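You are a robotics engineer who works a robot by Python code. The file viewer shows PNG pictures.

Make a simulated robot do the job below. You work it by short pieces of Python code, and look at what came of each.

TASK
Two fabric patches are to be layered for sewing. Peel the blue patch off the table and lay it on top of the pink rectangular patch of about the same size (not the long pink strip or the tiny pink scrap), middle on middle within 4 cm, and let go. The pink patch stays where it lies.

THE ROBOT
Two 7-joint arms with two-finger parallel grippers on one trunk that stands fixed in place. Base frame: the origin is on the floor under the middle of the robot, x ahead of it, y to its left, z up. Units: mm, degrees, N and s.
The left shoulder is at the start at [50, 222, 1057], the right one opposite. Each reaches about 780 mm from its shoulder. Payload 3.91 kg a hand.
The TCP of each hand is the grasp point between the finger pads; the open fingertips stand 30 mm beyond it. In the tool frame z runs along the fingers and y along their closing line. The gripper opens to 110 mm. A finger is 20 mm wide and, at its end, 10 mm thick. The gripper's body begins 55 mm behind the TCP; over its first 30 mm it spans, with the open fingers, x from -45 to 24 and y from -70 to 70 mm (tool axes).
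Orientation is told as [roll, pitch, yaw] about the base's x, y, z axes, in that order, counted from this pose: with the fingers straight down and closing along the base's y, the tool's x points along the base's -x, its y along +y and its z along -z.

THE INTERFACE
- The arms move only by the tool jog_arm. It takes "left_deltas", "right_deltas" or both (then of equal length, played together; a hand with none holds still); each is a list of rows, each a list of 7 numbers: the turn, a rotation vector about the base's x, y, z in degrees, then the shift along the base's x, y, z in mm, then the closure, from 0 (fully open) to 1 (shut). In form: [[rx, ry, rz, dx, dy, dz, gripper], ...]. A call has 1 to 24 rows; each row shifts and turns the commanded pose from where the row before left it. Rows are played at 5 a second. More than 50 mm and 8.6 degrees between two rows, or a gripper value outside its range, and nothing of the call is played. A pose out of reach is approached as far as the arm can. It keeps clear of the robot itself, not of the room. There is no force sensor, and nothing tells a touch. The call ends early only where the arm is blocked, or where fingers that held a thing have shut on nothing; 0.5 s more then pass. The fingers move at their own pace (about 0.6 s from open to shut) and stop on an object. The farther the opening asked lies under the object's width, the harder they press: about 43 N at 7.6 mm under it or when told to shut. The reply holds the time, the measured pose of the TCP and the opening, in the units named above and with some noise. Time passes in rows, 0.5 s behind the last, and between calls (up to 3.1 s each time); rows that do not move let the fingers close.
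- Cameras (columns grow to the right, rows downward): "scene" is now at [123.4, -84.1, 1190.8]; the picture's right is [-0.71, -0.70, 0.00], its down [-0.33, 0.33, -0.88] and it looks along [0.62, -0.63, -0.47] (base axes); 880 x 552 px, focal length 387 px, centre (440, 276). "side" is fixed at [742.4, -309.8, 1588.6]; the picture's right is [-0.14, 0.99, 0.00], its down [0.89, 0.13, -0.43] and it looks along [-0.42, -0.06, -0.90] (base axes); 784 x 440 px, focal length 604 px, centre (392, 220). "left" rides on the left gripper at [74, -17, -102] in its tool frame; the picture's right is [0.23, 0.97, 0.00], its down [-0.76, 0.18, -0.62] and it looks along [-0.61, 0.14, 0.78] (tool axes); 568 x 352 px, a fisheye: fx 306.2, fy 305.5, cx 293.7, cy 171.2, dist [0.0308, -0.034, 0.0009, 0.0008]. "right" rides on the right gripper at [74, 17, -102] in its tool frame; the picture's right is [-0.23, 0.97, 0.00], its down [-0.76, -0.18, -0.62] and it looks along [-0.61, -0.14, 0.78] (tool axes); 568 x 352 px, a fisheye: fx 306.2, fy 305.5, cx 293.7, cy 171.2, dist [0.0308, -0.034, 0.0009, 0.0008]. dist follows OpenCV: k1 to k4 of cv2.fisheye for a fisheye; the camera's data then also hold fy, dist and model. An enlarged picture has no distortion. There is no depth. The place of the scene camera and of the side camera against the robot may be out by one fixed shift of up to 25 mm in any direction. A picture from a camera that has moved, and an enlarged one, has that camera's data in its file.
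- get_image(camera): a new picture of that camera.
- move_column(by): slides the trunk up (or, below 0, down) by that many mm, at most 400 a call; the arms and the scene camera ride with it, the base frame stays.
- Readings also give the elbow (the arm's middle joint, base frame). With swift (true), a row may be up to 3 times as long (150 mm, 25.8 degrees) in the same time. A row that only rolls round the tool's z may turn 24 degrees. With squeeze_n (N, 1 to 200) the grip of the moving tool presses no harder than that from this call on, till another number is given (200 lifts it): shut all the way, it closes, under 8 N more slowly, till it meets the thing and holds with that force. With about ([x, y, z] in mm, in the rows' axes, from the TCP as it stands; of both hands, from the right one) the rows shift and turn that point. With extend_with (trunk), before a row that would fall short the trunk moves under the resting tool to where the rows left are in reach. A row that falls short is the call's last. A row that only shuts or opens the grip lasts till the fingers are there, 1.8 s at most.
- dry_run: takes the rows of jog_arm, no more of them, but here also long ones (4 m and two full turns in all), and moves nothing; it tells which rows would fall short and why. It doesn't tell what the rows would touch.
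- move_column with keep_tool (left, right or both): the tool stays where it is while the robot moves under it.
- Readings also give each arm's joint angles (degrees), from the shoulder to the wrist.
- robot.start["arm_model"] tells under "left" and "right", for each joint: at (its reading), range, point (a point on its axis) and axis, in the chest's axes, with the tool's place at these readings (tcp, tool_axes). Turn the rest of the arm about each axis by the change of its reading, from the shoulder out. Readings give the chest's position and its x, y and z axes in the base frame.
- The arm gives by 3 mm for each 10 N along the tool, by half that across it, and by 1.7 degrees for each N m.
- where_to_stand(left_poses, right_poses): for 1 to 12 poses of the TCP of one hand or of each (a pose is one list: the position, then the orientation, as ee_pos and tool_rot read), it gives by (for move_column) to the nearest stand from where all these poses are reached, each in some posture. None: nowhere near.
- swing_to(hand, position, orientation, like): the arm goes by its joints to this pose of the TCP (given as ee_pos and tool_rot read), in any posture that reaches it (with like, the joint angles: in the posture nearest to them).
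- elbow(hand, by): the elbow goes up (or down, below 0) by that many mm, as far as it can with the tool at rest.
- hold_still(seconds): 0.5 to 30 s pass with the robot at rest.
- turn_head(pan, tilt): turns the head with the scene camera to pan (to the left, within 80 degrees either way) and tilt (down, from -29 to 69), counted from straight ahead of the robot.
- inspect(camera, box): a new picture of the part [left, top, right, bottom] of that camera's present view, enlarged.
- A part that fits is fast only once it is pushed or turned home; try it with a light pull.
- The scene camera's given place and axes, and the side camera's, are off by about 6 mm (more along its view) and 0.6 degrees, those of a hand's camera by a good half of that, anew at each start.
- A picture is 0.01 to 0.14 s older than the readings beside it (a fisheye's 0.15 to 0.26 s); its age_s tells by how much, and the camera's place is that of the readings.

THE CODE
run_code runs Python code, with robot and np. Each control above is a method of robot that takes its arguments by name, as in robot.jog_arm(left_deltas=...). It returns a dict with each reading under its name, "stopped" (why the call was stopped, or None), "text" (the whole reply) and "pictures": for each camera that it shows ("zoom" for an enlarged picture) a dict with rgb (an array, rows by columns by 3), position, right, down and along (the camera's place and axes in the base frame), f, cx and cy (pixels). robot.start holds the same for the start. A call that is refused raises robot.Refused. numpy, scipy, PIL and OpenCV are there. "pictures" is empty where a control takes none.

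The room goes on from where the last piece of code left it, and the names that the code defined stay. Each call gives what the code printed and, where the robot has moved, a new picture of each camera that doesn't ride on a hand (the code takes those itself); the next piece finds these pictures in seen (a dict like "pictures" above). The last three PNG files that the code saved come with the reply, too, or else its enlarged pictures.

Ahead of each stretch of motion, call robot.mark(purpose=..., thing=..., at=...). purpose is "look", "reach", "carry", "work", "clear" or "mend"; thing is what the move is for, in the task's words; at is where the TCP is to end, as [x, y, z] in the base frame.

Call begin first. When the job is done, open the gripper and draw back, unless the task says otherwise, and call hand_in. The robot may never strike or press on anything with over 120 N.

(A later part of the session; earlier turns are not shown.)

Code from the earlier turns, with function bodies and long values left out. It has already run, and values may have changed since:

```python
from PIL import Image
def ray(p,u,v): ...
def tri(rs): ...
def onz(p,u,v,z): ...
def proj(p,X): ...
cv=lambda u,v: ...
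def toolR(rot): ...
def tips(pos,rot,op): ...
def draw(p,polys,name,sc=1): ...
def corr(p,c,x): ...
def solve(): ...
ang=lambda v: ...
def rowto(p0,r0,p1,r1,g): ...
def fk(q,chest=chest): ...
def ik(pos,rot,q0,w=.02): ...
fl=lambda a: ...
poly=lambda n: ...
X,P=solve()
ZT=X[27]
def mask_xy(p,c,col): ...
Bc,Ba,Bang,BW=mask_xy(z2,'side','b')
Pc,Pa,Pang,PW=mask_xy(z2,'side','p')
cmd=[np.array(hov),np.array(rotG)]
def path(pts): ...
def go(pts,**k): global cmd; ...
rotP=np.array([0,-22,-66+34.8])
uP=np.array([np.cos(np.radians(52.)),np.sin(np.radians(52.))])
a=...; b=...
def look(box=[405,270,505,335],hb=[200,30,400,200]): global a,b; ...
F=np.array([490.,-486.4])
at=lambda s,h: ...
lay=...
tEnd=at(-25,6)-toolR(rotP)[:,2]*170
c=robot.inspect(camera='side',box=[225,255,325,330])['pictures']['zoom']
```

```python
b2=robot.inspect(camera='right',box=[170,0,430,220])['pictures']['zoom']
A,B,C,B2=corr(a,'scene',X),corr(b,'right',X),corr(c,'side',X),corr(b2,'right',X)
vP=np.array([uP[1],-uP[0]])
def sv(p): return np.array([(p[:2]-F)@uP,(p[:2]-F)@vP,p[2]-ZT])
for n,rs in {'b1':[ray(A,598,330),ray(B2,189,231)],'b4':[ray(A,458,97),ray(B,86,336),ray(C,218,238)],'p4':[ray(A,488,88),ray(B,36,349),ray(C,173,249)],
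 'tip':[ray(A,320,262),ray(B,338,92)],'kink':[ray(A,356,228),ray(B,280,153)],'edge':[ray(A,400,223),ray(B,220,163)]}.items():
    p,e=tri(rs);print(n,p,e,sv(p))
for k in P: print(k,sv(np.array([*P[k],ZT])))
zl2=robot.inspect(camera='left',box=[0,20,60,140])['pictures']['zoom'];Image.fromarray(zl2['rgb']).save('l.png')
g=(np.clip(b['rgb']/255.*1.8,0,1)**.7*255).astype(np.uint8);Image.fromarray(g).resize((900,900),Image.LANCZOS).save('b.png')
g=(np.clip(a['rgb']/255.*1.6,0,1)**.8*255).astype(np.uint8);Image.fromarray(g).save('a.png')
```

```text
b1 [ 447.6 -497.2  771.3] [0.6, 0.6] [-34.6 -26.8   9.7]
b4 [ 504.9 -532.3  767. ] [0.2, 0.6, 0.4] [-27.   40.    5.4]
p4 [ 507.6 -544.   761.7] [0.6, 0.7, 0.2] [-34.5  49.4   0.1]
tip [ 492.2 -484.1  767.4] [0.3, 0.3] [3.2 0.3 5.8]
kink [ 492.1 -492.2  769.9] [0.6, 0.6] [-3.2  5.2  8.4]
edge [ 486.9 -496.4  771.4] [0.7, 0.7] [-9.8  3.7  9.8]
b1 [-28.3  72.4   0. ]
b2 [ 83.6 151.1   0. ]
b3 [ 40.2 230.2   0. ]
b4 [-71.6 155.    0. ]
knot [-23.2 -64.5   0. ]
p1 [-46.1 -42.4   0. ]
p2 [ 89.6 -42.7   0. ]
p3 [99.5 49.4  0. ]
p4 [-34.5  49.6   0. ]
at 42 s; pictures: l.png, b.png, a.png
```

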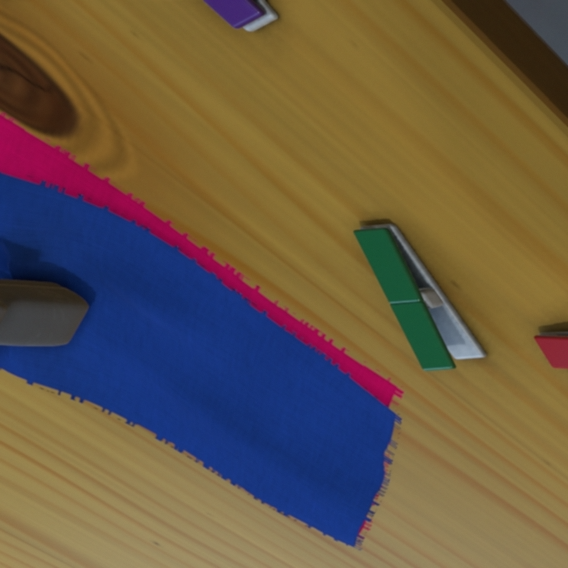

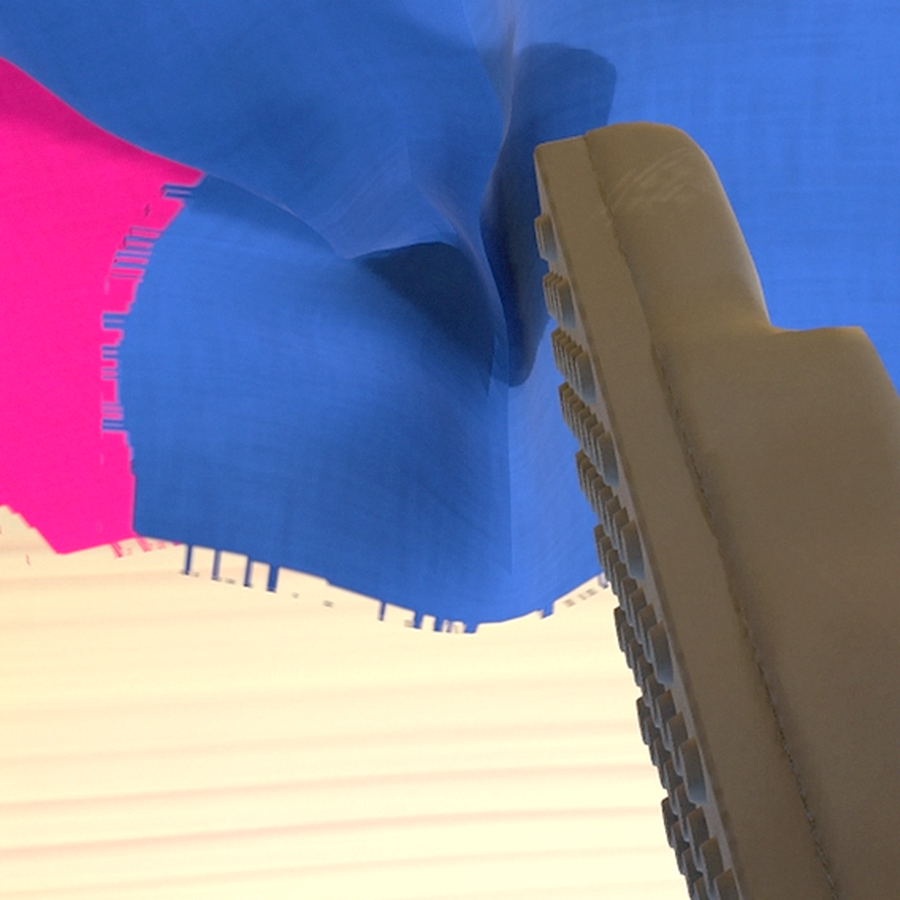

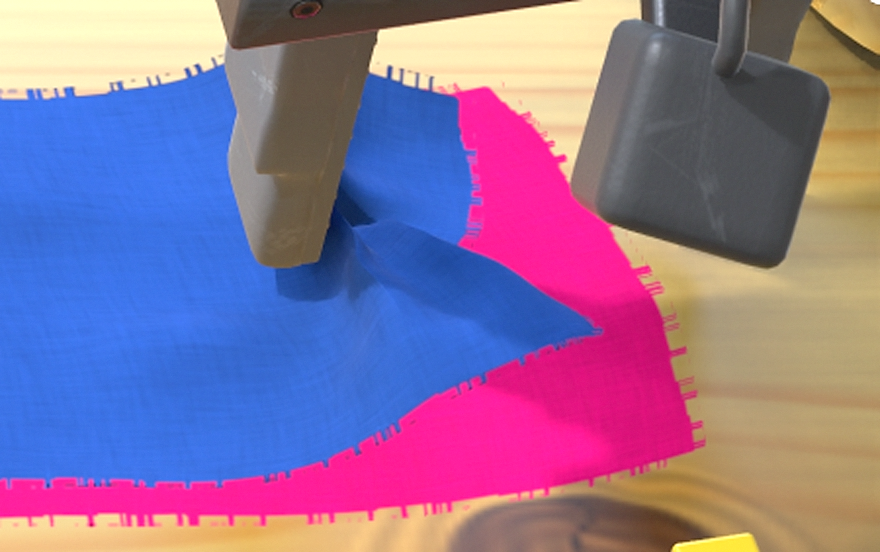

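```python
t0=cmd[0].copy()
out=[(t0+(tEnd-t0)*s,rotP,g) for s,g in((.05,1-53/110),(.17,1-53/110),(.36,.35),(.58,.15),(.78,0),(.93,0),(1,0))]
d=robot.dry_run(right_deltas=path(out)[0])['text'];print(d)
if 'every' in d:
    m=go(out)
    a=robot.inspect(camera='scene',box=[385,305,515,395])['pictures']['zoom'];Image.fromarray(a['rgb']).save('a.png')
    c=robot.inspect(camera='side',box=[210,230,410,400])['pictures']['zoom'];Image.fromarray(c['rgb']).save('c.png')
    for p,n in((a,'scene'),(c,'side')):
        cc,ar,an,_=mask_xy(p,n,'b');print(n,cc,'off',np.linalg.norm(cc-Pc),'area ratio',ar/Ba)
```

```text
every row is in reach
cmd [array([ 420.1, -473.1,  956.6]), array([  0. , -22. , -31.2])] 
is  [419.8, -473.5, 956.8] [0.2, -22.1, -31.4] 109.8 [72.4, 85.2, -56.6, 106.2, -104.1, 91.6, -130.3] [-0.0, -0.3, 1056.8] None
scene [ 521.9 -465. ] off 16.221857860822446 area ratio 0.8794426356908678
side [ 516.1 -462.4] off 11.801807746900673 area ratio 0.877603171952266
at 47 s; pictures: scene, side, a.png, c.png
```

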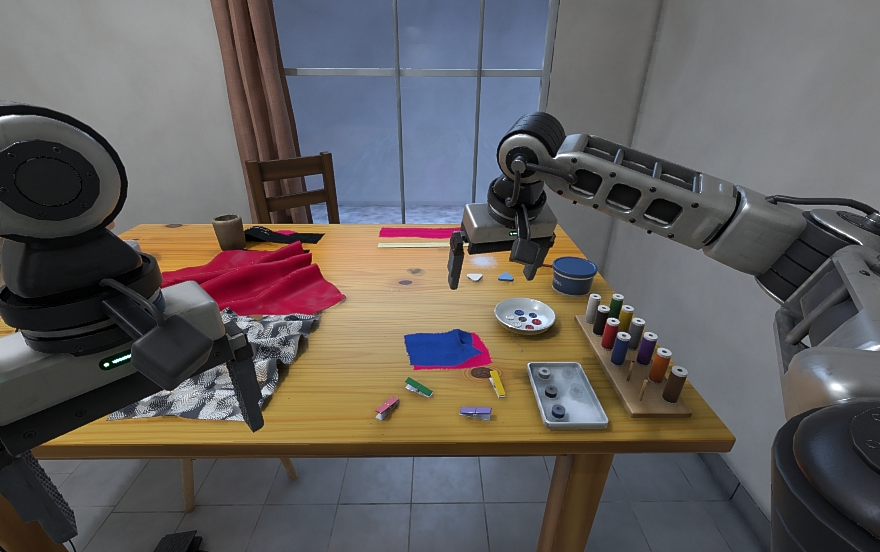

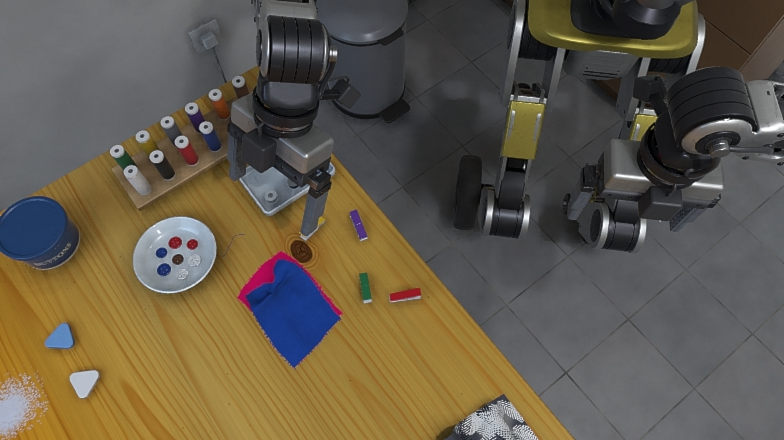

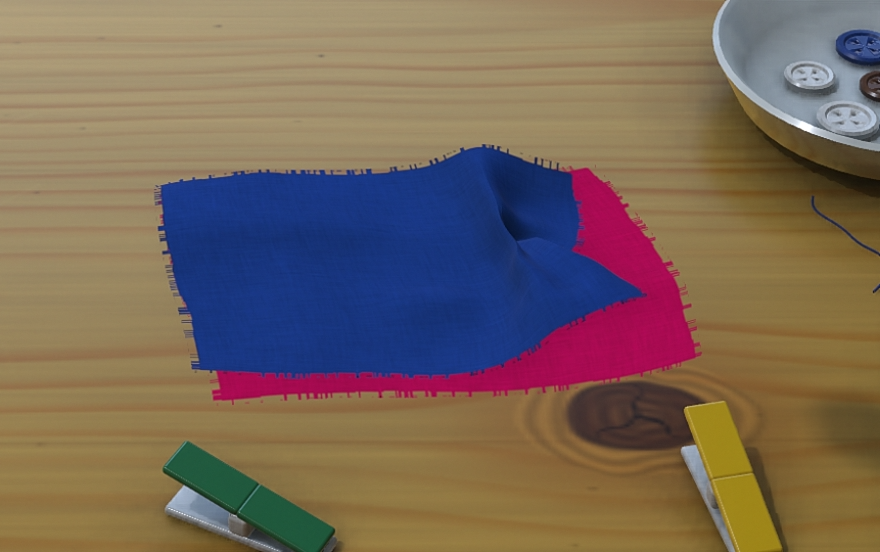

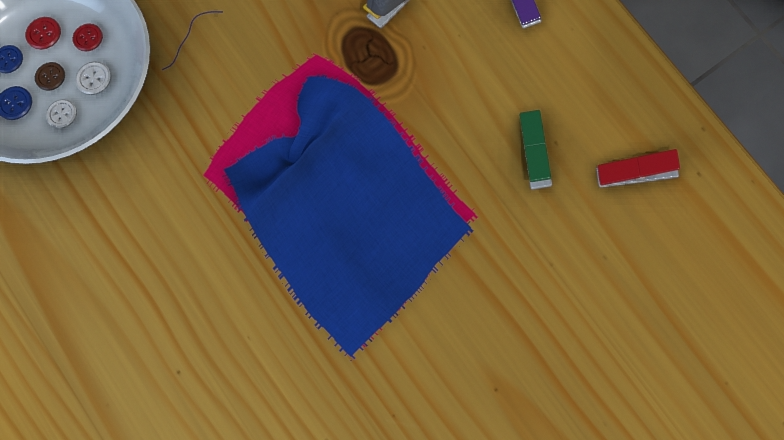

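Request:
hand_in()

```text
Handed in.
```

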